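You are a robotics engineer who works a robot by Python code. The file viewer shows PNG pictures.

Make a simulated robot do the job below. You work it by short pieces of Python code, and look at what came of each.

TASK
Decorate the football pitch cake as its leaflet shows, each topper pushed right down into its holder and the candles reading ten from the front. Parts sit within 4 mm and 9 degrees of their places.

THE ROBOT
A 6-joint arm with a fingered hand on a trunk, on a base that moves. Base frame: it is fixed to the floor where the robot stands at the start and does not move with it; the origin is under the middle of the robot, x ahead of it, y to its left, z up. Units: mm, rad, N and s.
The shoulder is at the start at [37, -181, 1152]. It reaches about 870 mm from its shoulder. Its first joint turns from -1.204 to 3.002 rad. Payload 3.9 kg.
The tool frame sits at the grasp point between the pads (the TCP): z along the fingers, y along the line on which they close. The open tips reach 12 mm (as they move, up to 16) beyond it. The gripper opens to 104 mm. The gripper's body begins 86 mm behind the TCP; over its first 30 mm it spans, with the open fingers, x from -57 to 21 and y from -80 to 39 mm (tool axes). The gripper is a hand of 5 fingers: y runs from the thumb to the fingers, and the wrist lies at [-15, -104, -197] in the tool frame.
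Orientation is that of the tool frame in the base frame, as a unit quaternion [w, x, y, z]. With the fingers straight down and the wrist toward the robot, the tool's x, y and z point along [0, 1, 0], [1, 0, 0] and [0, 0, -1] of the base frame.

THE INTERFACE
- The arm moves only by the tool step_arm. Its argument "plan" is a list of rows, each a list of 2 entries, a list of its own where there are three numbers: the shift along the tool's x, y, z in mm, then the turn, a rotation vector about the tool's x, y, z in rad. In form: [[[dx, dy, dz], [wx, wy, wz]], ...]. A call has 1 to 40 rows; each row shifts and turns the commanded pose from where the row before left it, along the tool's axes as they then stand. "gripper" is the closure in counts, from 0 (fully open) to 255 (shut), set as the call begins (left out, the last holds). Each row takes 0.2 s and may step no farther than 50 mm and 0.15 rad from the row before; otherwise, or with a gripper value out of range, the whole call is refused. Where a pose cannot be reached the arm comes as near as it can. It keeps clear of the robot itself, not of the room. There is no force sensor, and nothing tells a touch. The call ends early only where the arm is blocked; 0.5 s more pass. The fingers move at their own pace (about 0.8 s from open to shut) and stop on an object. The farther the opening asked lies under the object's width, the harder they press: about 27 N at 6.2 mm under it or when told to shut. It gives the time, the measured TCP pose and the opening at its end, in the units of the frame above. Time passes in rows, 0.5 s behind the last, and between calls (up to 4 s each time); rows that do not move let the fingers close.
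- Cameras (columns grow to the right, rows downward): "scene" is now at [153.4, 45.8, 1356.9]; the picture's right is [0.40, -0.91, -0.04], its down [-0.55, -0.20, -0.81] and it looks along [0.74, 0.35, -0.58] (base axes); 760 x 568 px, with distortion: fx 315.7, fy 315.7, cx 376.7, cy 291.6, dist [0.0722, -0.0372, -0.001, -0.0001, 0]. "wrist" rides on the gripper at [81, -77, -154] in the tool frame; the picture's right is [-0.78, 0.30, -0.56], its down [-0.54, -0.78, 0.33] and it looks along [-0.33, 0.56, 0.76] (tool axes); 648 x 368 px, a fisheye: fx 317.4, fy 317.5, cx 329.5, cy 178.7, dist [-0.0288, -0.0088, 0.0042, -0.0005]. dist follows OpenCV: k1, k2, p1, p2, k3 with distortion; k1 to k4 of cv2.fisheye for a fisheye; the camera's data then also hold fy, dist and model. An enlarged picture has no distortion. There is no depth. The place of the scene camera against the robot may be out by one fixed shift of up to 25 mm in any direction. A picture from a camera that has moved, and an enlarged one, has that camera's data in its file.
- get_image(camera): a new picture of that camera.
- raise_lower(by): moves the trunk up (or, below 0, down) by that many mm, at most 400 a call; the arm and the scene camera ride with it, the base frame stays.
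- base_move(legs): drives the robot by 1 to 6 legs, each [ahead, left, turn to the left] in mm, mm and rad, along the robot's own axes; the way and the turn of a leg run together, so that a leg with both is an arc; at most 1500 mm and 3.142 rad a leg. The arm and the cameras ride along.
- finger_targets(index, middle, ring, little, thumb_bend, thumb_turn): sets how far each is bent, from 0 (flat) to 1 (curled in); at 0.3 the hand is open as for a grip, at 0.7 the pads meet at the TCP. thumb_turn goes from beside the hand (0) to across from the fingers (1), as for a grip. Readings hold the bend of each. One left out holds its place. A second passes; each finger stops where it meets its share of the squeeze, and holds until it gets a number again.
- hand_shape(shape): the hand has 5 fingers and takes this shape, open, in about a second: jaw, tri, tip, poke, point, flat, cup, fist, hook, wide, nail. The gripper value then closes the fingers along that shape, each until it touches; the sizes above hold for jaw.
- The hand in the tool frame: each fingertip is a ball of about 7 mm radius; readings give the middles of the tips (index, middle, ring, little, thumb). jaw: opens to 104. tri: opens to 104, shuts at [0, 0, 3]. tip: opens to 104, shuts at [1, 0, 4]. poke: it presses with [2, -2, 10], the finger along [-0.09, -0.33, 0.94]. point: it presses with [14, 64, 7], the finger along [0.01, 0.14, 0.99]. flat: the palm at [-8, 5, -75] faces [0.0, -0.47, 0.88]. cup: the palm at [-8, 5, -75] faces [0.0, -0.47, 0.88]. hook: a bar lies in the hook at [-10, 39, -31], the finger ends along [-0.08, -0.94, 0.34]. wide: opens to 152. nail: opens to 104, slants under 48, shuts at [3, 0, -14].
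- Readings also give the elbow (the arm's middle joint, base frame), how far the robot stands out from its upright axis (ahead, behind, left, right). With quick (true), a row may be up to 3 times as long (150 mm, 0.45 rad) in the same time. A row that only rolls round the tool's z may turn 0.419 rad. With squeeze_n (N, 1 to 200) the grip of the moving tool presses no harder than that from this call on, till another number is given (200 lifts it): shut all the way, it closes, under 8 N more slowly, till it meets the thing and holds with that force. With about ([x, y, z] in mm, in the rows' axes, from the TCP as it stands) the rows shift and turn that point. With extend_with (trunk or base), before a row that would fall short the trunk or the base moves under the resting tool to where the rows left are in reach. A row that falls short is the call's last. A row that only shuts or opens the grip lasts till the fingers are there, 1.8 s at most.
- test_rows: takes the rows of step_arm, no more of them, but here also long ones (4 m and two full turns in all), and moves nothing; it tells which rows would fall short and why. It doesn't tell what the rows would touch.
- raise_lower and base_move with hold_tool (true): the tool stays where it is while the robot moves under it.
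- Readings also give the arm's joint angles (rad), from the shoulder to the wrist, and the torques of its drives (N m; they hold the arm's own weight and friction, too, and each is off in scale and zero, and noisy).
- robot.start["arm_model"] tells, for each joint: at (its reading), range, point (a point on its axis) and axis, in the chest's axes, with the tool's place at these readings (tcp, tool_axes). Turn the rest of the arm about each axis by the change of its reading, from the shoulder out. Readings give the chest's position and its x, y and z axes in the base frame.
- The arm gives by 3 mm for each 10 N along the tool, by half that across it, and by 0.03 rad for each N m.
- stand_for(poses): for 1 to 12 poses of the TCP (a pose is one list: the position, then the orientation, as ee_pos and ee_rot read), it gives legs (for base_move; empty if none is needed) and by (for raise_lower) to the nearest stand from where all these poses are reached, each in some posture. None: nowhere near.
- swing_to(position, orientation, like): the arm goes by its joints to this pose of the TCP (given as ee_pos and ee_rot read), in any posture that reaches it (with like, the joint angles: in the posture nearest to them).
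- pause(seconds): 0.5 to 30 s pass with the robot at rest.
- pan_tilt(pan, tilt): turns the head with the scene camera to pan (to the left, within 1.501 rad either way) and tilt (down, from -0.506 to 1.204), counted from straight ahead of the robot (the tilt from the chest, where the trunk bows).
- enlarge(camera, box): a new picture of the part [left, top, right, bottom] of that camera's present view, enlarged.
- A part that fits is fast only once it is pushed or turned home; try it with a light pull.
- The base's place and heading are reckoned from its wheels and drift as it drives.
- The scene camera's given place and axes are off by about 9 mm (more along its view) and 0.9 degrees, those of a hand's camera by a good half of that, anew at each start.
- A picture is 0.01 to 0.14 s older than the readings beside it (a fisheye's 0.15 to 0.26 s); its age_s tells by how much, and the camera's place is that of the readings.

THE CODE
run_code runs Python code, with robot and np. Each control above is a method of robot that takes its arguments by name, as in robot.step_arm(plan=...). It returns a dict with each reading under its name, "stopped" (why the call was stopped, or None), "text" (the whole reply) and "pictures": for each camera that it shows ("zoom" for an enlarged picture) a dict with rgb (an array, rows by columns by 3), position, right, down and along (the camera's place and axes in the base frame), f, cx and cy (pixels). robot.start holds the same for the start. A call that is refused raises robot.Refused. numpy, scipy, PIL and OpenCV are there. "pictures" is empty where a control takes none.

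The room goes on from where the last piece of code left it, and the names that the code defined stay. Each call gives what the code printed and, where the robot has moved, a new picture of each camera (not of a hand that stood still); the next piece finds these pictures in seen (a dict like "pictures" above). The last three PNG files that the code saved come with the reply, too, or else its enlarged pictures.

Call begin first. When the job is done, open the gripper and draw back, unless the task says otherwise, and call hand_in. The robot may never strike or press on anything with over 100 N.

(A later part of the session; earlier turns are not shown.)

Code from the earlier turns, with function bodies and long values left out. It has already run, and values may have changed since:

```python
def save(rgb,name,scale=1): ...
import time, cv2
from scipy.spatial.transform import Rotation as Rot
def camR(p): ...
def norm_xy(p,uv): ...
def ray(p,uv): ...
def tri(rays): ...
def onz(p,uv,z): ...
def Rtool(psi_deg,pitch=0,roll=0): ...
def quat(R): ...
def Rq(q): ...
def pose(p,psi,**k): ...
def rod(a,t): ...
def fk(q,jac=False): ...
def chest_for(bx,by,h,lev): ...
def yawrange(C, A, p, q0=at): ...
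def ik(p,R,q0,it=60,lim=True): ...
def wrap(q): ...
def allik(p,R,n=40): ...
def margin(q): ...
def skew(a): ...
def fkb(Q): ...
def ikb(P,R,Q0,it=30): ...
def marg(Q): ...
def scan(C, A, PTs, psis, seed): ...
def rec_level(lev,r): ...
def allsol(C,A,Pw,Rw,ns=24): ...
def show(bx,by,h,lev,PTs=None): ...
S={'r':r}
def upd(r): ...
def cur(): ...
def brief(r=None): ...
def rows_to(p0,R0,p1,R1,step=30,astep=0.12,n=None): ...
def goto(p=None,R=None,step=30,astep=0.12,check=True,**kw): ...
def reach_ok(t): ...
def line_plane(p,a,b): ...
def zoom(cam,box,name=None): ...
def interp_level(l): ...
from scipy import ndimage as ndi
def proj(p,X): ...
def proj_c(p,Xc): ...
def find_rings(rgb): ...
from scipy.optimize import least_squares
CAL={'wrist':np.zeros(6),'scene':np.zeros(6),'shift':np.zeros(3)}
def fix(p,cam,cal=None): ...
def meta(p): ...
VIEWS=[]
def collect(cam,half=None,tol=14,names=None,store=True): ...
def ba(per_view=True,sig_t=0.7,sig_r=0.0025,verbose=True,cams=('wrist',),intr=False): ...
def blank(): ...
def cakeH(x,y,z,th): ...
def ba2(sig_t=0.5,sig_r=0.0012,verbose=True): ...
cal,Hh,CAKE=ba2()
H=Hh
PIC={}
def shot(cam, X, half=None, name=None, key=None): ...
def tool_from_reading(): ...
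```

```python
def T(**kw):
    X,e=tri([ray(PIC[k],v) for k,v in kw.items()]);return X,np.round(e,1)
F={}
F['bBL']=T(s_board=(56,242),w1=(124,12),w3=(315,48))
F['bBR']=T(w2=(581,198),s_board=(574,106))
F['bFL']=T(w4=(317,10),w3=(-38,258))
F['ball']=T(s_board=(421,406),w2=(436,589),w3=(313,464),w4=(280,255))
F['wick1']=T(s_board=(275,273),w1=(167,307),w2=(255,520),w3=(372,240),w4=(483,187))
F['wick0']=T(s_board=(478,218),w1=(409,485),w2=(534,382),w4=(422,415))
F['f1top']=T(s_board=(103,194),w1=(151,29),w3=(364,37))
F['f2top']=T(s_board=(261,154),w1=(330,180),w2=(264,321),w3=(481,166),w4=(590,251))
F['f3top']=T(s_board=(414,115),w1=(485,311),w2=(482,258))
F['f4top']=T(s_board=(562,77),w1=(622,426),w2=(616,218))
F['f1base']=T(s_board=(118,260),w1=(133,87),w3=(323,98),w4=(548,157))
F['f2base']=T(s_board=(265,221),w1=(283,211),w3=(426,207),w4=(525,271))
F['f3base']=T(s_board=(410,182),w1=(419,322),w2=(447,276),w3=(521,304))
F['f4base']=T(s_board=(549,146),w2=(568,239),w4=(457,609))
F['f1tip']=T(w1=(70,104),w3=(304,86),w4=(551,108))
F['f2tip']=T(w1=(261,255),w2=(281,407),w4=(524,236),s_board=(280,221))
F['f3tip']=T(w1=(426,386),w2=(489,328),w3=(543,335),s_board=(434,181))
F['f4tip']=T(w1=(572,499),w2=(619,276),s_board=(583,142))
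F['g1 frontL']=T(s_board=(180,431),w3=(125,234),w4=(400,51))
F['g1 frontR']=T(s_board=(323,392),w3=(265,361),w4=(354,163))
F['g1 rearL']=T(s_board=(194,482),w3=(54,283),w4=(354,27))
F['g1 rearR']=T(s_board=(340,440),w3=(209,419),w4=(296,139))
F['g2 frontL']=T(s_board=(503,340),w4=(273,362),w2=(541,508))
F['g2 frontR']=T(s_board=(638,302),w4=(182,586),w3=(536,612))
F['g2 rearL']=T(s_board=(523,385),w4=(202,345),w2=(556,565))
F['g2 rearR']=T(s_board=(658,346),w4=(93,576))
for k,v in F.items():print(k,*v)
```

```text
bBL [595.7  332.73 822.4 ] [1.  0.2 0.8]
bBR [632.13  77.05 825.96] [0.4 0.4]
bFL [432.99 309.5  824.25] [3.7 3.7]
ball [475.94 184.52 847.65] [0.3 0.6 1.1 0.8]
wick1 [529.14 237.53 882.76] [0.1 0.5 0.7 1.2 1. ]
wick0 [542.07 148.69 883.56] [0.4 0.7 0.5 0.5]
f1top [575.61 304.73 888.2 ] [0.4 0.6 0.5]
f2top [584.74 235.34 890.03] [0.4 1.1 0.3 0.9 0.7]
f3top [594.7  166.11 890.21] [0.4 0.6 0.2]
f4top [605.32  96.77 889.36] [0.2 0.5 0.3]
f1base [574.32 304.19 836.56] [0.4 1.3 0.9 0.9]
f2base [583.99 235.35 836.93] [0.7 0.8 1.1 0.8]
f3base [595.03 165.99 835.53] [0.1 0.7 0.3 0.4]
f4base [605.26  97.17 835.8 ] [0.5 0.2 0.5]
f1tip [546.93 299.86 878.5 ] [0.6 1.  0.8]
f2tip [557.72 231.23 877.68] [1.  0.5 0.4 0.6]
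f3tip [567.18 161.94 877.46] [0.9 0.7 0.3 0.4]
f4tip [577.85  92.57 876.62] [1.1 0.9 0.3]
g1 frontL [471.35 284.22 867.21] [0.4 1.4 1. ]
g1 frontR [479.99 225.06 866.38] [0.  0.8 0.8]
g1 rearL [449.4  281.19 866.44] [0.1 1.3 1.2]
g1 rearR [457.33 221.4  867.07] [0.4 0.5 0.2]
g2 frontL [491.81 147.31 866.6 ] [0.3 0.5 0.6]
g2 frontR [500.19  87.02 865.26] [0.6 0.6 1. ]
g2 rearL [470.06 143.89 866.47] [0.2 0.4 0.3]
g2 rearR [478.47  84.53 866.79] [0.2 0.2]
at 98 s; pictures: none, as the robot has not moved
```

```python
goto([560,190,960],Rtool(60));
r=upd(robot.hand_shape(shape='tri'));print(r['opening'],r['fingertips'],r['bend'])
Z=[[[0,0,0],[0,0,0]]]
TRI={}
for g in(60,120,150,170,190,210,225,240,255):
    r=upd(robot.step_arm(plan=Z*2,gripper=g));TRI[g]=r['fingertips'];print(g,r['opening'],r['fingertips'],r['bend'])
    if g==190:
        p,R=cur();shot('wrist',p-R[:,2]*10,80,'a.png');shot('scene',p-R[:,2]*30,None,'b.png')
```

```text
102.2 [[8.6, 54.5, 3.6], [-9.6, 55.8, 3.8], [-24.9, -7.2, -55.1], [-35.9, -8.5, -62.2], [-0.1, -60.1, 1.6]] [0.32, 0.32, 0.95, 0.96, 0.3, 0.97]
60 78.6 [[9.7, 46.3, 4.3], [-8.5, 47.8, 3.9], [-24.9, -7.2, -55.1], [-35.3, -7.9, -60.6], [0.0, -49.0, 2.8]] [0.4, 0.4, 0.95, 0.96, 0.39, 0.99]
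120 54.5 [[8.7, 33.9, 3.7], [-8.7, 35.0, 5.1], [-24.9, -7.2, -55.1], [-36.4, -8.3, -61.7], [-0.2, -35.0, 3.6]] [0.49, 0.49, 0.95, 0.96, 0.49, 1.0]
150 40.5 [[9.0, 27.8, 4.3], [-8.8, 28.2, 4.1], [-24.9, -7.2, -55.1], [-36.4, -8.3, -61.7], [-0.6, -28.6, 3.0]] [0.53, 0.54, 0.95, 0.96, 0.54, 1.0]
170 33.1 [[8.8, 22.9, 3.8], [-10.0, 22.7, 3.0], [-25.2, -6.9, -57.0], [-35.8, -7.7, -62.2], [-0.5, -20.8, 2.2]] [0.58, 0.58, 0.95, 0.97, 0.57, 1.0]
190 23.5 [[7.9, 19.0, 4.1], [-9.8, 18.3, 3.2], [-25.2, -6.9, -57.0], [-35.8, -7.7, -62.2], [-0.4, -13.5, 1.1]] [0.61, 0.62, 0.95, 0.97, 0.62, 1.0]
210 16.3 [[9.0, 15.9, 4.2], [-9.4, 16.1, 3.8], [-24.7, -7.2, -55.4], [-37.3, -8.8, -61.3], [-0.5, -16.1, 2.7]] [0.63, 0.63, 0.95, 0.96, 0.64, 1.0]
225 10.2 [[7.6, 12.8, 4.5], [-9.2, 12.8, 3.4], [-24.7, -7.2, -55.4], [-36.4, -8.6, -62.1], [-0.2, -13.0, 3.9]] [0.65, 0.66, 0.95, 0.96, 0.66, 1.0]
240 5.0 [[7.2, 10.4, 4.0], [-9.3, 10.6, 4.8], [-24.7, -7.2, -55.4], [-37.2, -8.1, -62.6], [-0.3, -9.0, 2.6]] [0.68, 0.68, 0.95, 0.96, 0.68, 1.0]
255 0.1 [[7.4, 1.2, 2.5], [-9.9, -6.9, -2.1], [-25.2, -7.1, -60.0], [-36.8, -8.3, -66.1], [0.1, 9.0, -2.7]] [0.72, 0.75, 0.98, 0.99, 0.71, 1.0]
at 110 s; pictures: scene, wrist, a.png, b.png
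```

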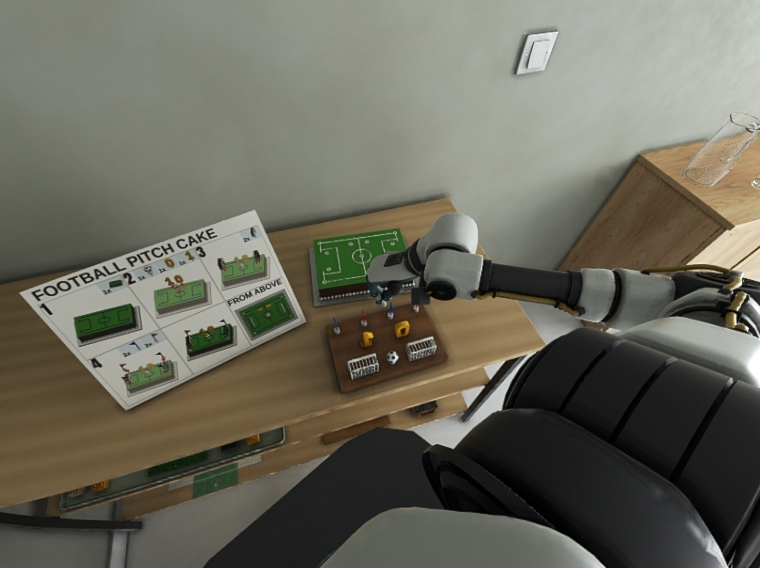

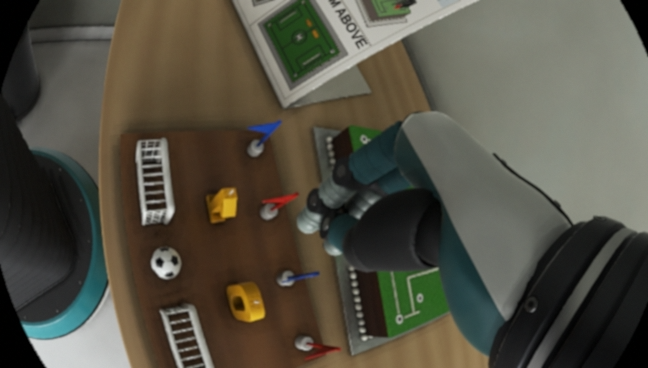

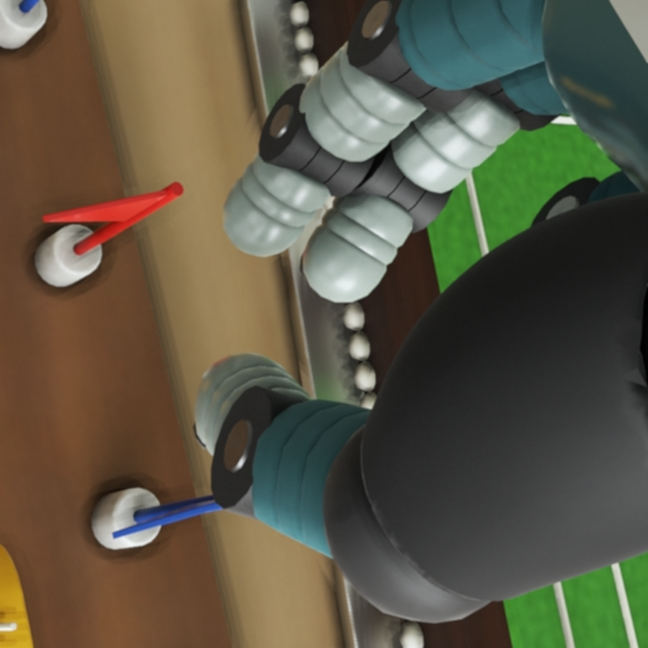

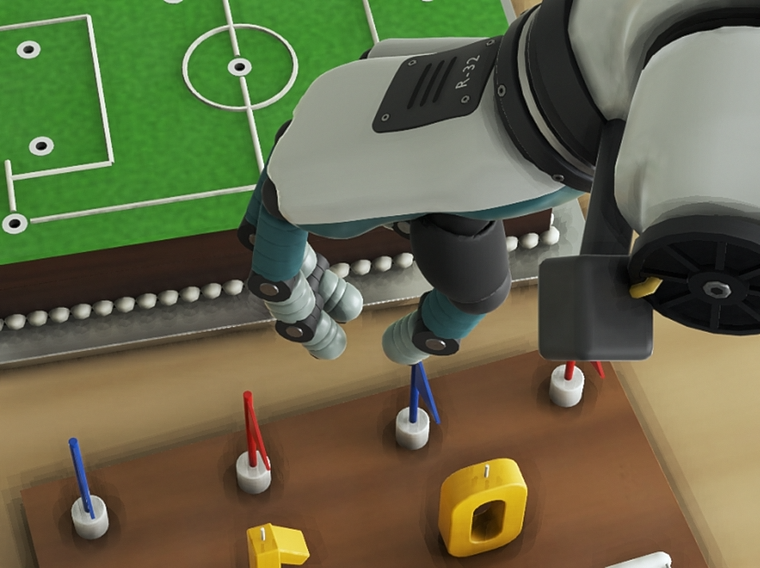

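```python
r=upd(robot.step_arm(plan=Z*2,gripper=150))
B=np.array([475.9,184.5,848.])
def on_sphere(p,uv,C,rad):
    o,d=ray(p,uv);b=(C-o)@d;h2=rad**2-np.sum((o+b*d-C)**2);return o+d*(b-np.sqrt(max(h2,0)))-C
for k,l in dict(w3=[(297,443),(335,447),(308,481)],w4=[(268,242),(303,254),(272,277)],s_board=[(427,409),(418,383),(397,406),(413,433),(443,393)]).items():
    for uv in l:
        v=on_sphere(PIC[k],uv,B,12);print(k,uv,'az %.0f el %.0f'%(np.degrees(np.arctan2(v[1],v[0])),np.degrees(np.arcsin(v[2]/12))))
z=shot('wrist',B,30,'a.png','wb')
z=shot('scene',(640,480,860),(30,24),'b.png')
```

```text
w3 (297, 443) az 101 el 30
w3 (335, 447) az 8 el 62
w3 (308, 481) az -169 el 53
w4 (268, 242) az -178 el 60
w4 (303, 254) az 15 el 53
w4 (272, 277) az -78 el 34
s_board (427, 409) az -170 el 58
s_board (418, 383) az 4 el 62
s_board (397, 406) az 96 el 30
s_board (413, 433) az 154 el -8
s_board (443, 393) az -84 el 38
at 111 s; pictures: scene, wrist, a.png, b.png
```

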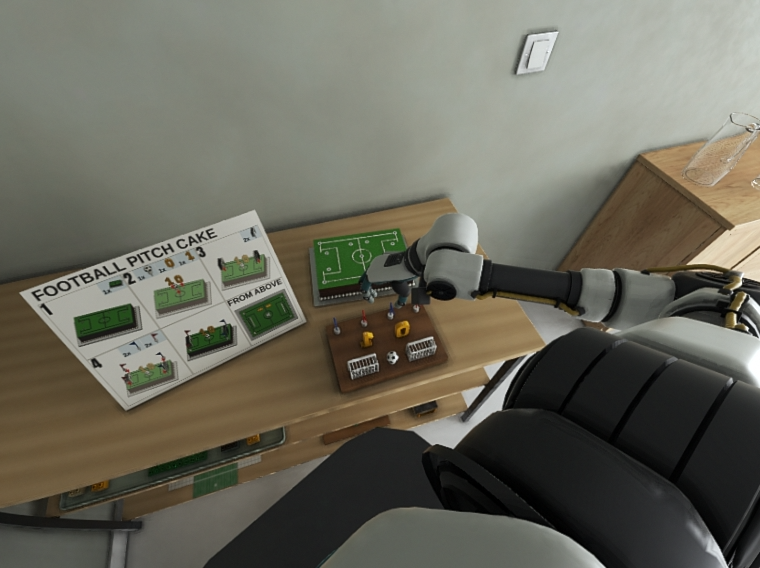

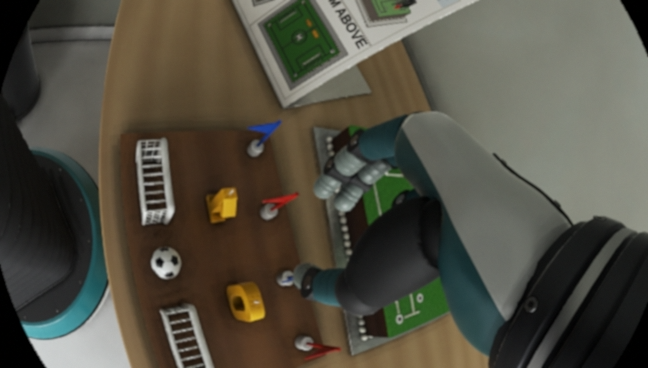

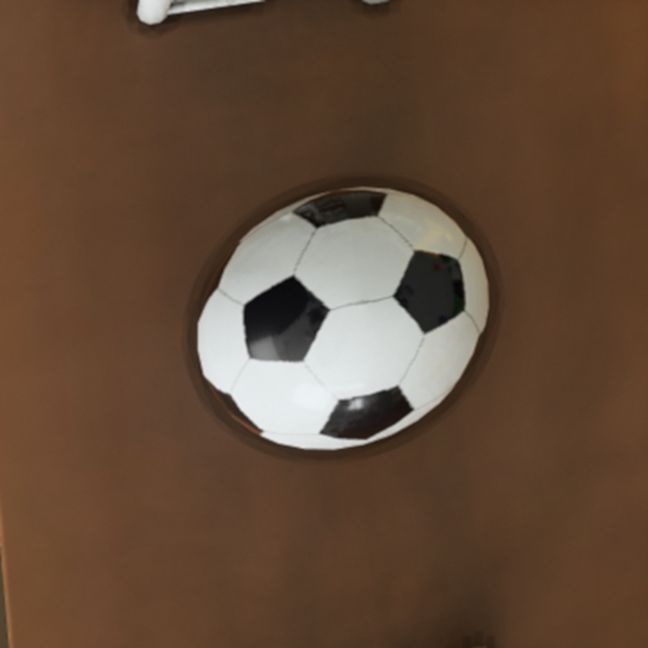

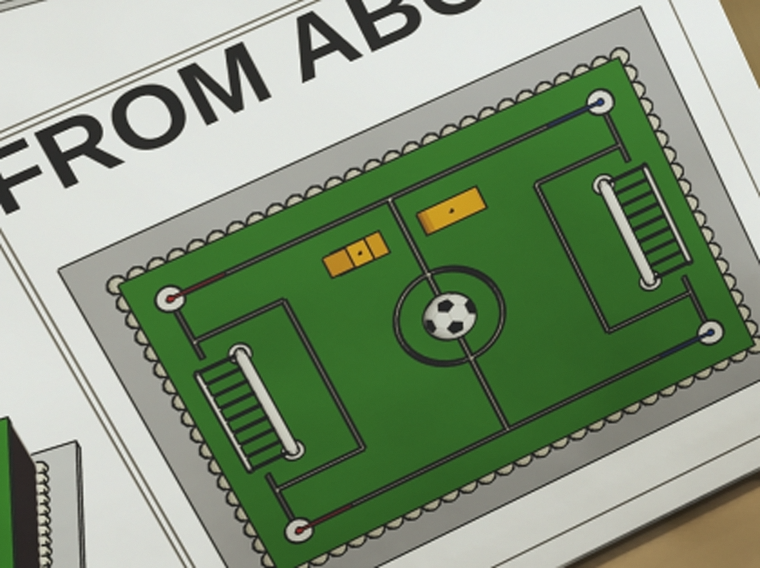

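```python
ZB=824.3;TH_B=8.2;ZC=CAKE[2];TH_C=np.degrees(CAKE[3])
def mv(d=(0,0,0),dyaw=0,step=10,astep=0.08,tail=0,rv=None,**kw):
    p0,R0=cur();R1=Rot.from_euler('z',dyaw,degrees=True).as_matrix()@R0
    if rv is not None:R1=Rot.from_rotvec(rv).as_matrix()@R1
    rows=rows_to(p0,R0,p0+np.array(d,float),R1,step,astep)+Z*tail
    r=upd(robot.step_arm(plan=rows,**kw))
    if r['stopped']:print('STOPPED',r['stopped'])
    return r
def grip(g,sq=None,n=3):
    kw={} if sq is None else {'squeeze_n':sq}
    r=upd(robot.step_arm(plan=Z*n,gripper=g,**kw));print('grip',r['opening'],r['fingertips'],r['stopped']);return r
def circ(c,r,axis=(0,0,1),n=48):
    a=np.array(axis,float);a/=np.linalg.norm(a);u=np.cross(a,[1,0,0] if abs(a[0])<.9 else [0,1,0]);u/=np.linalg.norm(u);v=np.cross(a,u)
    t=np.linspace(0,2*np.pi,n);return np.array(c)+r*(np.outer(np.cos(t),u)+np.outer(np.sin(t),v))
def sph(z,c,r): 
    d=np.array(c)-z['position'];L=np.linalg.norm(d);return circ(np.array(c)-d/L*r*r/L,r*np.sqrt(1-(r/L)**2),d)
def draw(z,lines,name,col=(255,0,255),scale=1,crop=None):
    im=z['rgb'].copy()
    off=np.zeros(2)
    if crop is not None:
        X,hw=crop;u=proj(z,X)[0];x0=int(np.clip(u[0]-hw,0,im.shape[1]-2*hw));y0=int(np.clip(u[1]-hw,0,im.shape[0]-2*hw));im=im[y0:y0+2*hw,x0:x0+2*hw];off=np.array([x0,y0])
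    if scale!=1: im=cv2.resize(im,None,fx=scale,fy=scale,interpolation=cv2.INTER_CUBIC)
    im=np.ascontiguousarray(im)
    for L in lines:
        c=col
        if isinstance(L,tuple):L,c=L
        uv=(proj(z,L)-off+0.5)*scale-0.5
        if len(uv)==1: cv2.drawMarker(im,tuple(np.round(uv[0]).astype(int)),c,cv2.MARKER_CROSS,11,1)
        else: cv2.polylines(im,[np.round(uv*16).astype(np.int32)],False,c,1,cv2.LINE_AA,4)
    if name:save(im,name)
    return im
def tips(z):
    p,R=cur();return [(sph(z,p+R@np.array(S['r']['fingertips'][i]),7),(0,255,255)) for i in(0,1,4)]
Rg=Rtool(36.6)
goto(B+[0,0,70],Rg,gripper=160);
goto(B+[0,0,30]-Rg@[-0.5,1.1,3.5],Rg,step=15);upd(robot.pause(seconds=0.5));brief();print(S['r']['fingertips'])
z=shot('wrist',B+[0,0,12],54);draw(z,[sph(z,B,12)]+tips(z),'a.png')
z=shot('scene',B+[0,0,12]);draw(z,[sph(z,B,12)]+tips(z),'b.png')
```

```text
t 115.7 pos [476.8, 184.2, 883.8] psi 36.6 z [   0.2   -0.1 -100. ] open 38.0 q [-0.604, 0.443, 0.0, 2.292, 0.241, -1.0, 0.199] stop None
[[9.3, 26.0, 3.9], [-8.2, 26.4, 3.7], [-24.7, -7.4, -55.6], [-36.7, -7.7, -62.2], [0.5, -27.3, 2.9]]
at 116 s; pictures: scene, wrist, a.png, b.png
```

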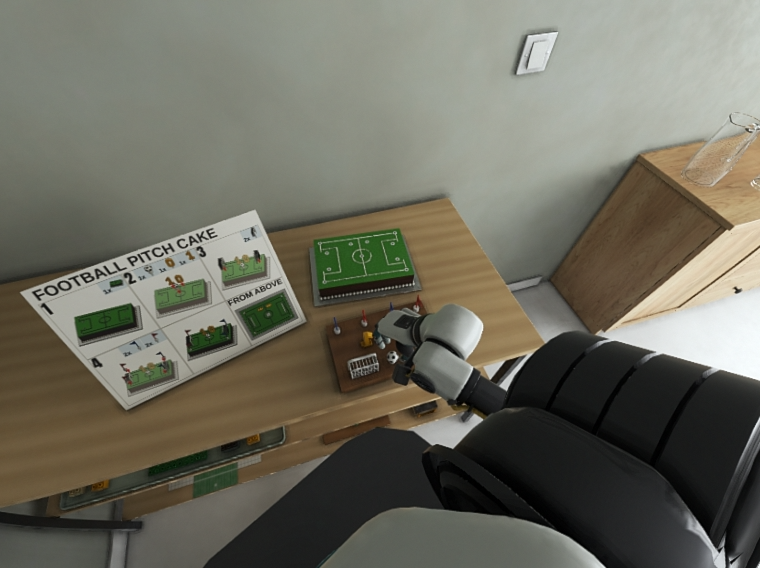

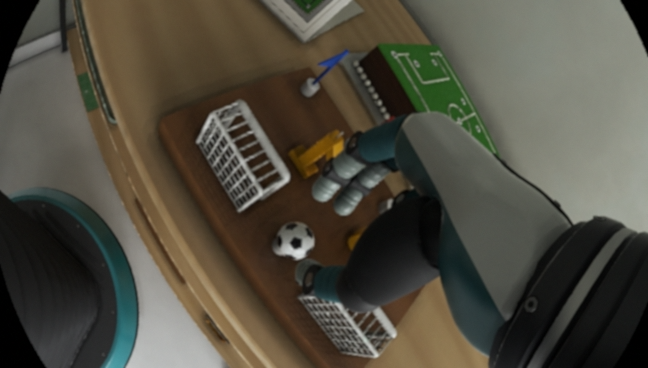

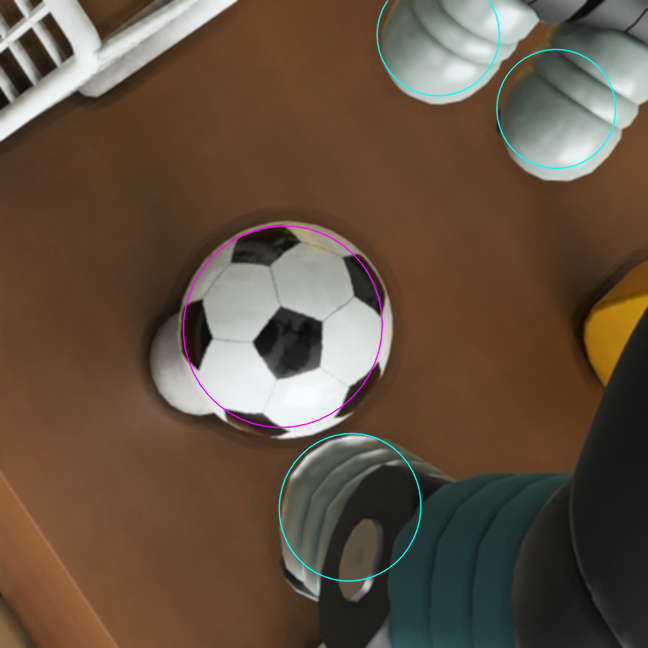

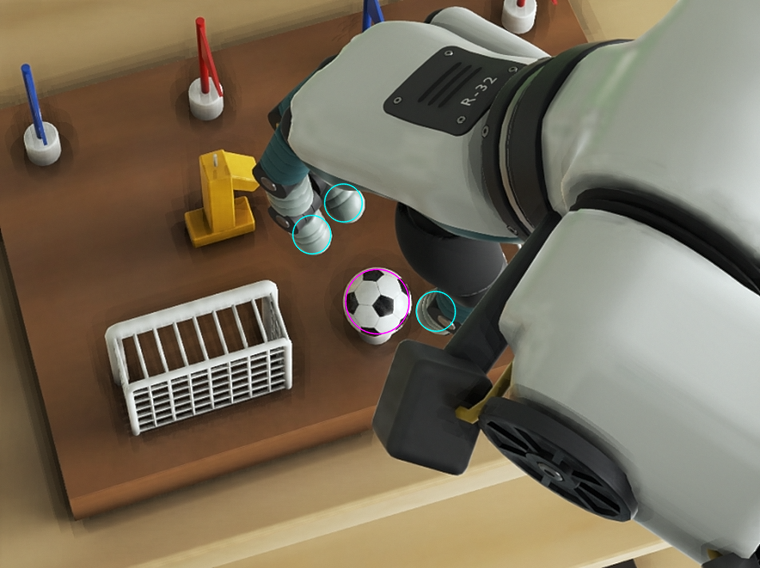

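```python
ts=[];Rs=[]
for cam,m,r in VIEWS:
    if cam=='wrist':
        R=Rq(r['ee_rot']);ts.append(R.T@(np.array(m['position'])-r['ee_pos']));Rs.append(R.T@camR(m))
tn=np.mean(ts,0);Rn=Rot.from_matrix(np.array(Rs)).mean().as_matrix();print(tn,np.std(ts,0))
tw=tn+Rn@CAL['wrist'][:3];Rw=Rn@Rot.from_rotvec(CAL['wrist'][3:]).as_matrix()
def tool_of(z):
    R=camR(z)@Rw.T;return z['position']-R@tw,R
def in_tool(z):
    q=dict(z);q['position']=tw;q['right'],q['down'],q['along']=Rw[:,0],Rw[:,1],Rw[:,2];return q
def edge_pts(z,C,r,mask,w=1.6,n=72):
    # radial search of the silhouette of a sphere; mask(rgb)->score, high inside
    sc=mask(z['rgb'].astype(float));a=proj(z,sph(z,C,r-w));b=proj(z,sph(z,C,r+w));out=[]
    for u,v in zip(a,b):
        t=np.linspace(0,1,60);P=u+np.outer(t,v-u);s=ndi.map_coordinates(sc,[P[:,1],P[:,0]],order=1);g=ndi.gaussian_filter1d(s,1.5,order=1)
        i=np.argmin(g)
        if 3<i<56 and -g[i]>2.5: out.append(P[i])
    return np.array(out)
def fit_ball(z,C,r=13):
    for it in range(2):
        E=edge_pts(z,C,r,lambda a:a[...,2]);D=np.array([ray(z,e)[1] for e in E]);o=z['position']
        s=least_squares(lambda c:np.linalg.norm(np.cross(c-o,D),axis=1)-r,C,loss='cauchy',f_scale=0.1);C=s.x
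    return C,len(E),np.median(np.abs(s.fun))
z=shot('wrist',B+[0,0,12],54);Cw=fit_ball(z,B);print(Cw,tool_of(z)[0],cur()[0])
zs_=shot('scene',B+[0,0,12]);Cs=fit_ball(zs_,B);print(Cs)
print(tri([ray(z,proj(z,Cw[0])[0]),ray(zs_,proj(zs_,Cs[0])[0])]))
draw(z,[sph(z,Cw[0],13)],'a.png')
```

```text
[  81.49  -77.96 -155.05] [0.94 0.51 0.77]
(array([476.62, 183.95, 847.  ]), 38, np.float64(0.03000695535110154)) [477.11 183.79 883.5 ] [476.8 184.2 883.8]
(array([475.11, 184.69, 849.11]), 41, np.float64(0.07069887682014375))
(array([474.97, 184.46, 849.65]), [0.30033078013213466, 0.300330780132146])
at 116 s; pictures: a.png
```

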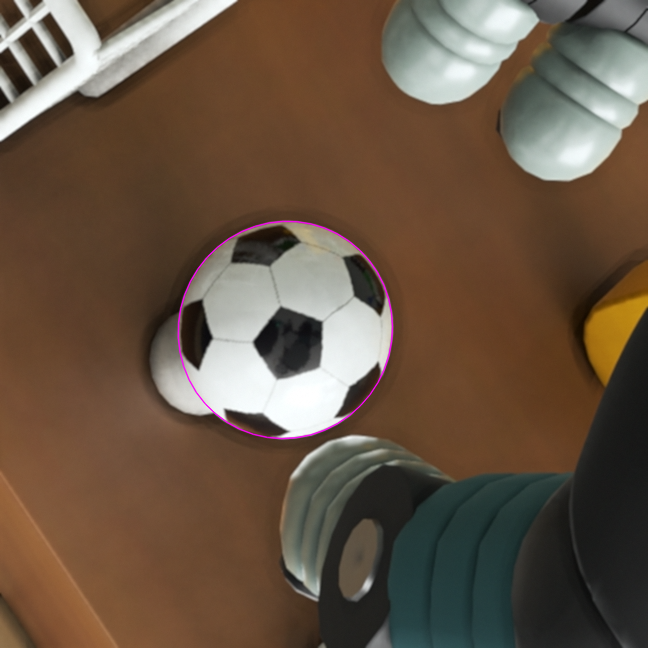

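```python
B=np.array([475.9,184.2,848.2])
p,R=tool_of(z);d=(B-Rg@[-0.3,1.0,3.3])-(p+cur()[0])/2;print(d)
mv(d,step=8,tail=2);brief()
z=shot('wrist',B,54,key='ball_pre');Cw=fit_ball(z,B);p,R=tool_of(z);print('ball in tool',R.T@(Cw[0]-p),Cw)
zt=in_tool(z);draw(zt,[(sph(zt,np.array(S['r']['fingertips'][i]),7),(0,255,255)) for i in(0,1,4)]+[sph(zt,R.T@(Cw[0]-p),13)],'a.png')
```

```text
[ -2.04  -0.15 -32.15]
t 117.3 pos [475.0, 184.1, 852.5] psi 36.6 z [   0.2   -0.1 -100. ] open 38.0 q [-0.588, 0.365, 0.0, 2.197, 0.23, -0.935, 0.112] stop None
ball in tool [-1.39  1.03  4.23] (array([475.8 , 183.41, 848.2 ]), 42, np.float64(0.025899445687580958))
at 117 s; pictures: scene, wrist, a.png
```

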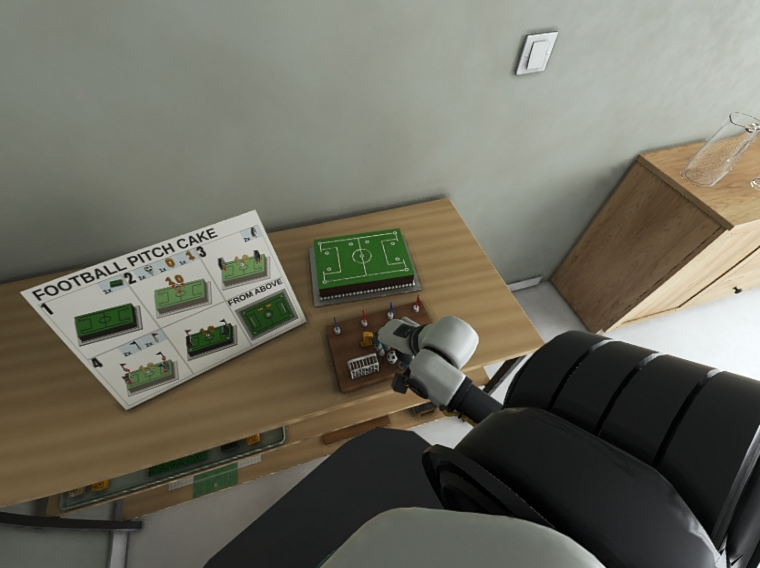

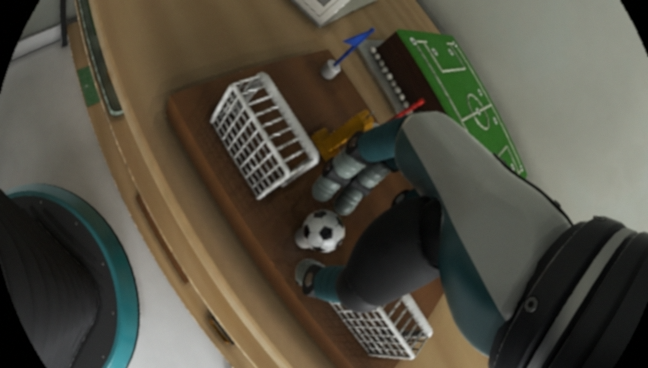

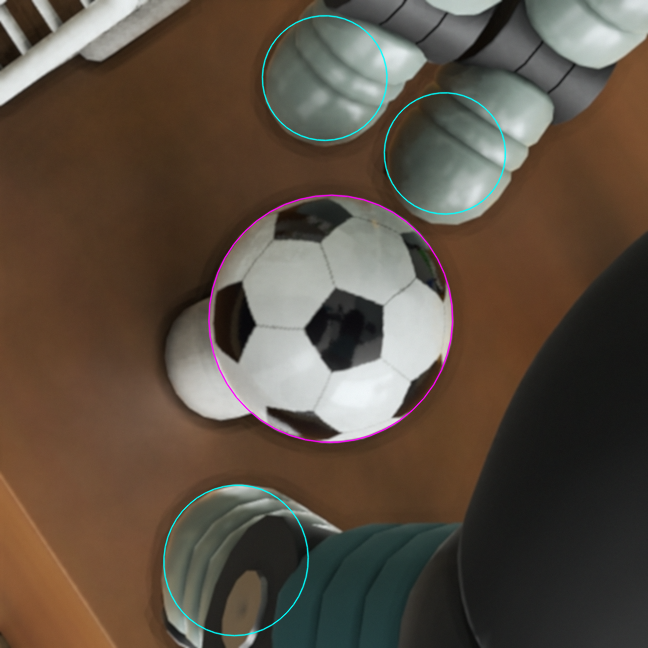

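```python
mv(Rg@[-0.9,0,0.8],tail=1)
r=grip(255,12,n=6);brief()
z=shot('wrist',B,54,key='ball_grip');Cw=fit_ball(z,B);p,R=tool_of(z);print('ball in tool',R.T@(Cw[0]-p),Cw)
zt=in_tool(z);draw(zt,[(sph(zt,np.array(S['r']['fingertips'][i]),7),(0,255,255)) for i in(0,1,4)]+[sph(zt,R.T@(Cw[0]-p),13)],'a.png')
z=shot('scene',B,None,'b.png')
```

```text
grip 19.1 [[9.1, 14.6, 3.9], [-8.9, 15.2, 4.7], [-24.8, -5.4, -64.4], [-37.0, -6.2, -70.4], [0.6, -17.2, 3.2]] None
t 120.2 pos [474.8, 183.3, 851.4] psi 36.6 z [   0.2   -0.1 -100. ] open 19.1 q [-0.586, 0.368, 0.0, 2.192, 0.234, -0.932, 0.113] stop None
ball in tool [-0.5  -0.54  2.7 ] (array([475.38, 183.56, 849.3 ]), 38, np.float64(0.07928401660544093))
at 120 s; pictures: scene, wrist, a.png, b.png
```

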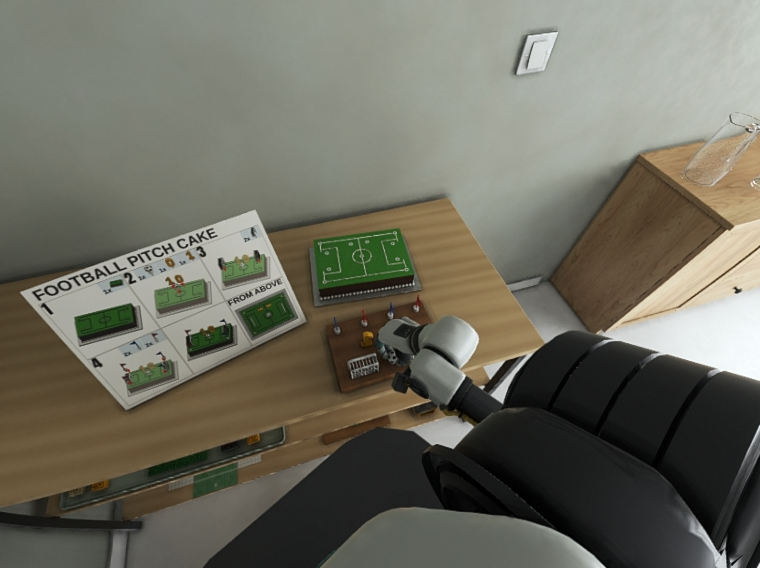

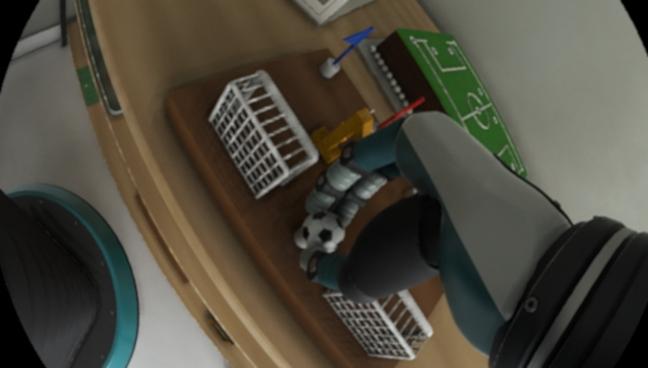

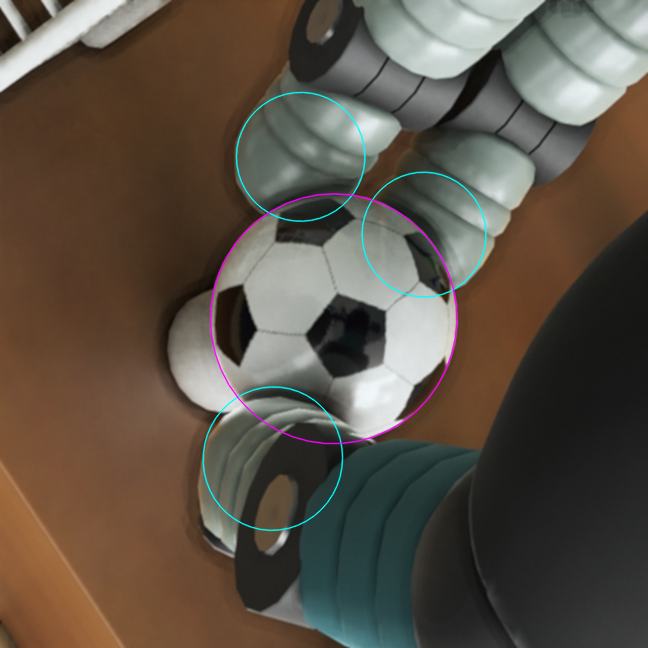

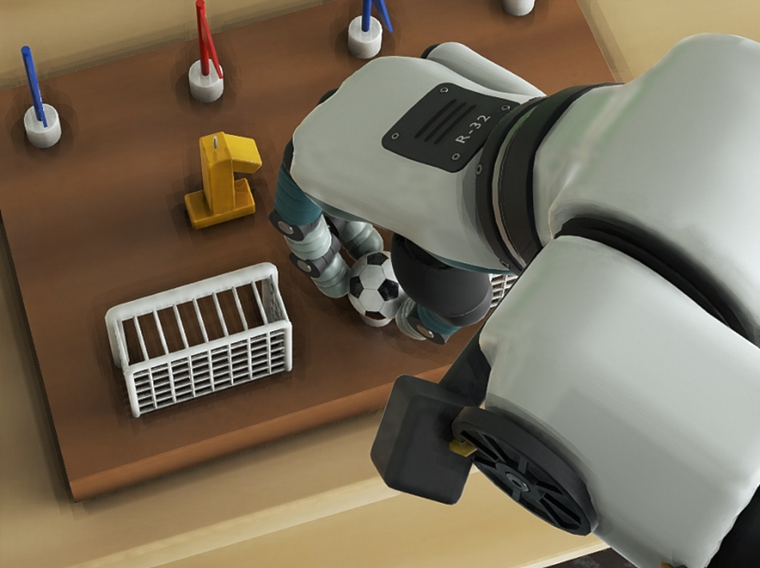

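```python
mv([0,0,6],step=2,tail=1);brief()
mv([0,0,24],step=4,tail=2);brief();print(S['r']['fingertips'])
p,R=cur()
z=shot('wrist',p+R@[0,0,15],54,'a.png',key='ball_up');Cw=fit_ball(z,p+R@[-0.5,-0.5,3]);p,R=tool_of(z);print('ball in tool',R.T@(Cw[0]-p),Cw)
z=shot('scene',B,None,'b.png')
```

```text
t 121.1 pos [475.4, 182.3, 856.0] psi 36.6 z [   0.2   -0.1 -100. ] open 19.1 q [-0.593, 0.384, 0.0, 2.21, 0.236, -0.937, 0.131] stop None
t 122.8 pos [476.5, 182.8, 880.9] psi 36.6 z [   0.2   -0.1 -100. ] open 19.1 q [-0.611, 0.44, 0.0, 2.285, 0.237, -0.986, 0.194] stop None
[[9.1, 14.6, 3.9], [-8.9, 15.2, 4.7], [-25.0, -3.5, -65.0], [-37.2, -5.0, -70.4], [0.6, -17.2, 3.2]]
ball in tool [-0.46 -0.52  2.73] (array([474.95, 181.4 , 877.87]), 39, np.float64(0.03906954200293278))
at 123 s; pictures: scene, wrist, a.png, b.png
```

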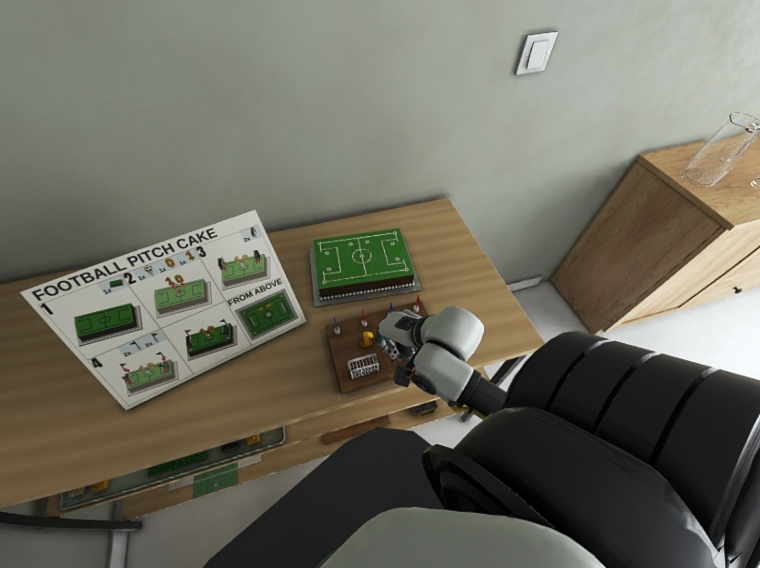

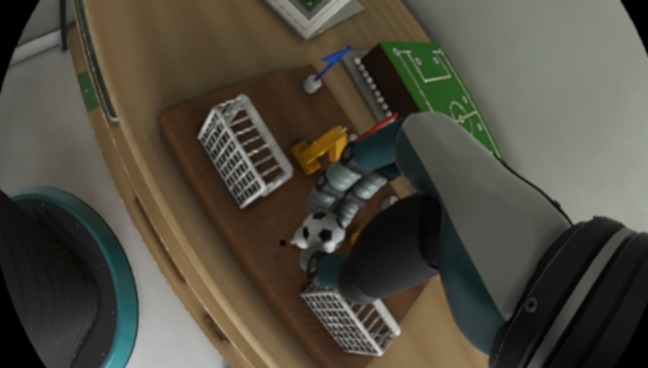

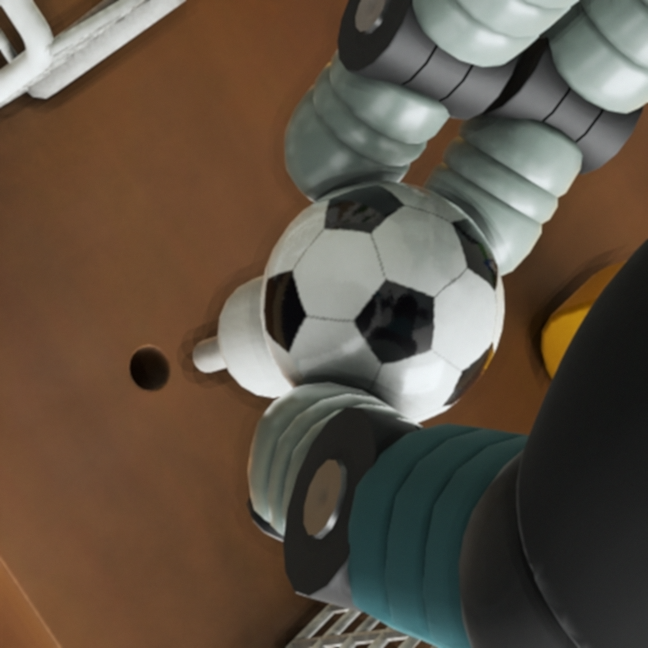

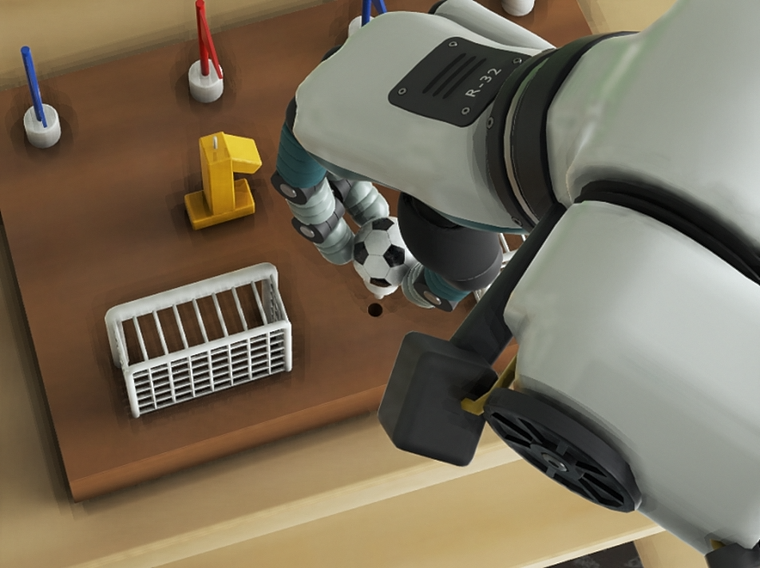

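```python
goto([500,185,950],Rg,step=20)
goto([700,205,950],Rtool(30),step=25)
r=upd(robot.raise_lower(by=-60,hold_tool=True));brief()
goto(H['ctr']+[0,0,60],Rtool(30),step=20);upd(robot.pause(seconds=0.5));brief()
p,R=cur()
zw=shot('wrist',p+R@[0,0,35],40,'a.png');zs=shot('scene',p+R@[0,0,35],(40,30),'b.png')
```

```text
t 128.9 pos [699.6, 205.2, 951.1] psi 30.4 z [  -0.1    0.3 -100. ] open 18.0 q [0.176, 0.621, 0.0, 1.939, 0.557, -1.393, 0.206] stop None
t 130.9 pos [785.6, 212.3, 913.0] psi 29.8 z [  -0.1    0.5 -100. ] open 18.1 q [0.447, 0.48, 0.0, 1.478, 0.494, -1.276, -0.045] stop None
at 131 s; pictures: scene, wrist, a.png, b.png
```

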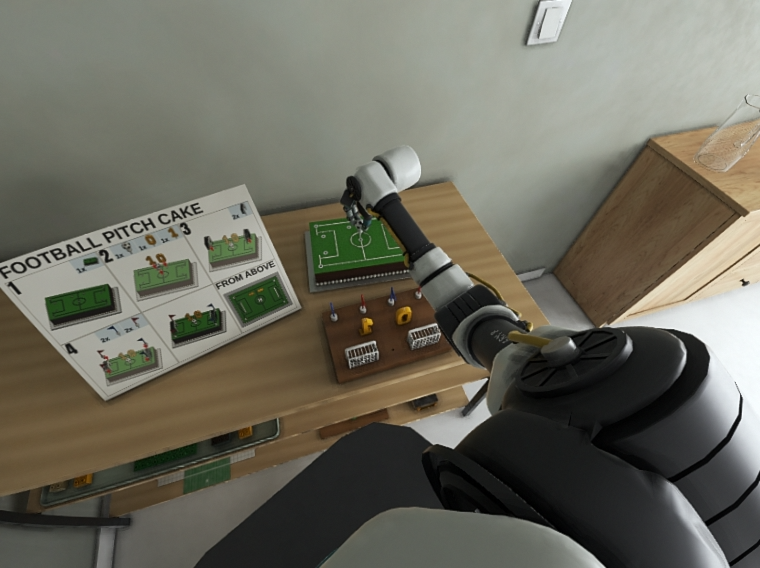

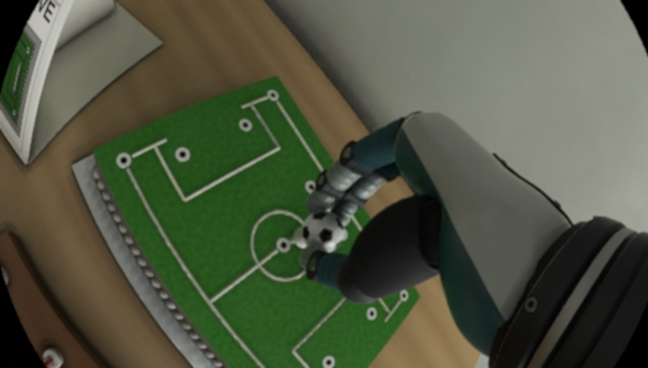

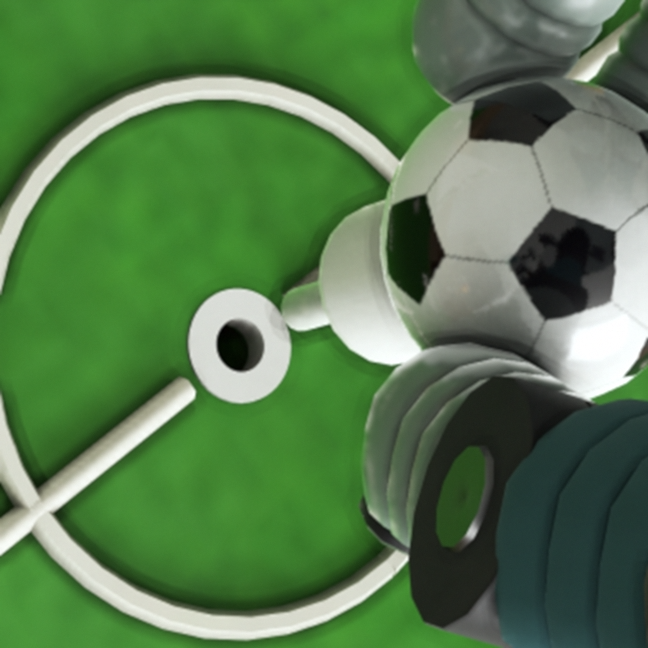

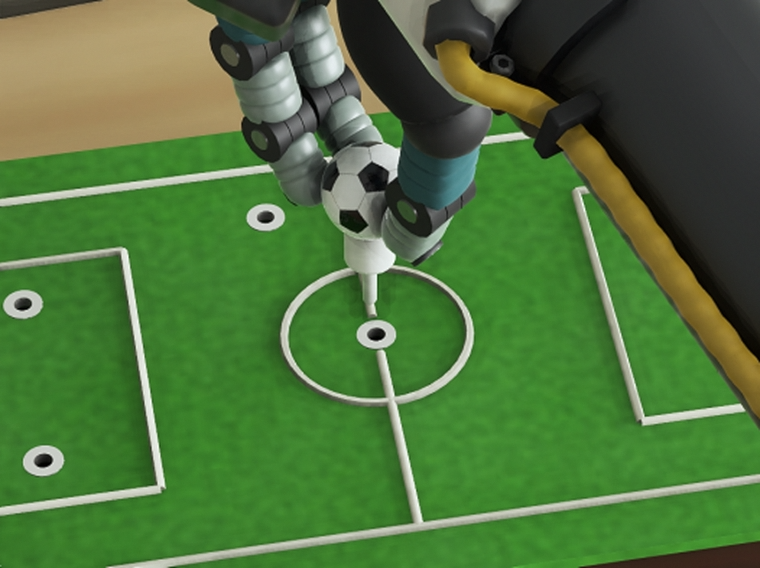

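```python
REG={}
def applyreg(z,reg):
    q=dict(z);q['position']=z['position']+reg[:3];R=Rot.from_rotvec(reg[3:]).as_matrix()@camR(z);q['right'],q['down'],q['along']=R[:,0],R[:,1],R[:,2];return q
def register(cam,verbose=True,names=None):
    p=robot.get_image(camera=cam)['pictures'][cam];q=fix(meta(p),cam);f=collect(cam,tol=8,store=False,names=names)
    def res(x):
        z=applyreg(q,x);R=camR(z);out=[]
        for n,(xy,_) in f.items():
            Xc=R.T@(H[n]-z['position']);out.append((Xc[:2]/Xc[2]-xy)*Xc[2]/(0.05 if cam=='wrist' else 0.12))
        return np.r_[np.concatenate(out) if out else [],x[:3]/0.7,x[3:]/0.0012]
    s=least_squares(res,np.zeros(6),x_scale=[1,1,1,.002,.002,.002],loss='soft_l1',f_scale=2)
    REG[cam]=s.x
    if verbose:print('reg',cam,list(f),s.x[:3],np.degrees(s.x[3:]),'res %.2f'%(np.sqrt(np.mean(s.fun[:-6]**2)) if f else 0))
    return s.x
def rshot(cam,X,half=None,name=None,key=None):
    z=applyreg(shot(cam,X,half,name),REG[cam])
    if key:PIC[key]=z
    return z
# ---- model fitting: a part is a list of convex vertex sets
def cyl(a,b,r,r2=None,n=40):
    a=np.array(a,float);b=np.array(b,float);return np.r_[circ(a,r,b-a,n),circ(b,r if r2 is None else r2,b-a,n)]
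_g=np.arange(600)+.5;_ph=np.arccos(1-2*_g/600);_th=np.pi*(1+5**.5)*_g;USPH=np.c_[np.cos(_th)*np.sin(_ph),np.sin(_th)*np.sin(_ph),np.cos(_ph)]
def ballv(c,r): return np.array(c)+USPH*r*1.002
def caps(a,b,r): return np.r_[ballv(a,r),ballv(b,r)]
def boxv(lo,hi): return np.array([[x,y,z] for x in(lo[0],hi[0]) for y in(lo[1],hi[1]) for z in(lo[2],hi[2])],float)
def hull(z,V):
    uv=proj(z,V);idx=cv2.convexHull(uv.astype(np.float32),returnPoints=False,clockwise=False)[:,0];return uv,idx
def place(parts,x): 
    R=Rot.from_euler('z',x[5],degrees=True).as_matrix();R=Rot.from_rotvec(np.radians([x[3],x[4],0])).as_matrix()@R
    return [V@R.T+x[:3] for V in parts]
def samples(z,parts,occ=(),sp=6):
    hs=[hull(z,V) for V in list(parts)+list(occ)];polys=[uv[idx].astype(np.float32) for uv,idx in hs];out=[]
    dep=[np.linalg.norm(V.mean(0)-z['position']) for V in list(parts)+list(occ)]
    h,w=z['rgb'].shape[:2]
    for k in range(len(parts)):
        uv,idx=hs[k];c=uv[idx].mean(0);acc=0
        for i,j in zip(idx,np.roll(idx,-1)):
            e=uv[j]-uv[i];L=np.linalg.norm(e)
            if L<1e-6:continue
            n=np.array([e[1],-e[0]])/L
            if n@(uv[i]-c)<0:n=-n
            while acc<L:
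                t=acc/L;P=uv[i]+t*e;acc+=sp
                if not(12<P[0]<w-12 and 12<P[1]<h-12):continue
                if any(m!=k and cv2.pointPolygonTest(polys[m],(float(P[0]),float(P[1])),True)>-3 for m in range(len(polys))):continue
                out.append((k,i,j,t,n,P))
            acc-=L
    return out
def edge_search(z,sm,w,mn=3.0):
    key='_f'+str(z.get('feat'))
    if key not in z:
        a=z['rgb'].astype(float);ft=z.get('feat')
        z[key]=a if ft is None else FEAT[ft](a)[...,None]
    a=z[key];out=[];t=np.arange(-w-3,w+3.01,0.25)
    for k,i,j,tt,n,P in sm:
        tan=np.array([-n[1],n[0]]);s=0
        for o in(-1.5,0,1.5):
            Q=P+o*tan+np.outer(t,n);s=s+np.array([ndi.map_coordinates(a[...,c],[Q[:,1],Q[:,0]],order=1,mode='nearest') for c in range(a.shape[2])])/3
        g=ndi.gaussian_filter1d(s,4,axis=1,order=1)*4
        g=np.sqrt((g**2).sum(0)) if z.get('feat') is None else -g[0]
        gw=g*np.exp(-0.5*(t/(w*1.2))**2);m=int(np.argmax(gw[12:-12]))+12
        while 12<m<len(t)-13 and max(g[m-1],g[m+1])>g[m]: m+=1 if g[m+1]>g[m-1] else -1
        if 12<m<len(t)-13 and g[m]>mn: out.append((k,i,j,tt,n,P+t[m]*n))
    return out
FEAT={'white':lambda a:a[...,2],'yellow':lambda a:(a[...,0]+a[...,1])/2-a[...,2]+0.5*a[...,0],'redch':lambda a:a[...,0]}
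def fit(model,x0,sig,views,ws=(2.0,1.0,0.5,0.4),occ=(),verbose=True):
    # model(x)->list of world vertex sets; sig = prior sd (0 = fixed)
    x0=np.array(x0,float);sig=np.array(sig,float);free=sig>0;x=x0.copy()
    for wmm in ws:
        parts=model(x);E=[]
        for z in views:
            ppm=z['f']/((parts[0].mean(0)-z['position'])@z['along'])
            es=edge_search(z,samples(z,parts,occ,sp=max(3,ppm*0.7)),max(2.0,wmm*ppm))
            off=np.cumsum([0]+[len(V) for V in parts])
            if es:E.append((z,np.array([off[e[0]]+e[1] for e in es]),np.array([off[e[0]]+e[2] for e in es]),np.array([e[3] for e in es])[:,None],np.array([e[4] for e in es]),np.array([e[5] for e in es]),ppm))
        def res(y):
            xx=x.copy();xx[free]=y;V=np.concatenate(model(xx));o=[]
            for z,I,J,t,N,Q,ppm in E:o.append((((proj(z,V[I])*(1-t)+proj(z,V[J])*t)-Q)*N).sum(1)/ppm/(0.12 if z['cam']=='wrist' else 0.2))
            return np.r_[np.concatenate(o),(y-x0[free])/sig[free]]
        s=least_squares(res,x[free],loss='cauchy',f_scale=max(1,wmm*2),diff_step=None,x_scale=1.0);x[free]=s.x
    nf=free.sum();sd=np.zeros(len(x));sd[free]=np.sqrt(np.diag(np.linalg.pinv(s.jac.T@s.jac)))
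    if verbose:print('fit',x,'sd',sd,'n',[len(e[1]) for e in E],'inl %.2f'%np.mean(np.abs(s.fun[:-nf])<2))
    return x
def outlines(z,parts):
    out=[]
    for V in parts:
        uv,idx=hull(z,V);out.append(V[np.r_[idx,idx[0]]])
    return out
def show_fit(views,parts,X,name,extra=(),mm=28,size=560):
    ims=[]
    for z in views:
        ppm=z['f']/((np.array(X)-z['position'])@z['along']);hw=int(min(mm*ppm,min(z['rgb'].shape[:2])//2))
        im=draw(z,outlines(z,parts)+list(extra),None,scale=size/(2*hw),crop=(X,hw));ims.append(cv2.resize(im,(size,size)))
    save(np.hstack(ims),name)
def finger_occ():
    p,R=cur();ft=np.array(S['r']['fingertips']);o=[]
    for i,dv in((0,[0,13,-20]),(1,[0,13,-20]),(4,[0,-14,-22])):
        o.append(np.r_[ballv(p+R@ft[i],8)[::3],ballv(p+R@(ft[i]+dv),10.5)[::3]])
    return o
def ballmodel(x): # x: pose6, stand r, pin r, pin len, ball z, ball r
    return place([cyl((0,0,0),(0,0,13),x[6]),cyl((0,0,0),(0,0,-x[8]),x[7]),ballv((0,0,x[9]),x[10])],x)
register('wrist');register('scene')
p,R=cur();X=p+R@[0,0,25]
zw=rshot('wrist',X,45);zs=rshot('scene',X,(40,30))
x=fit(ballmodel,np.r_[p+R@[0,0,27.5],0,0,0,6.5,2,16,24.5,13],[2,2,2,4,4,0,.5,.3,2,1,.2],[zw,zs],occ=finger_occ())
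show_fit([zw,zs],ballmodel(x),X,'a.png')
```

```text
reg wrist ['FL', 'gLB', 'gRB', 'gLF', 'gRF'] [-0.22  1.27 -0.08] [ 0.01  0.03 -0.01] res 0.41
reg scene ['c1', 'gLB', 'gLF', 'FL'] [-0.16  0.02  0.03] [-0.   -0.   -0.01] res 0.22
fit [785.74 213.76 886.51   0.67   5.3    0.     7.29  -0.94  19.77  23.01  12.87] sd [0.18 0.06 0.28 0.3  1.17 0.   0.07 0.05 0.6  0.48 0.05] n [63, 59] inl 0.91
at 131 s; pictures: a.png
```

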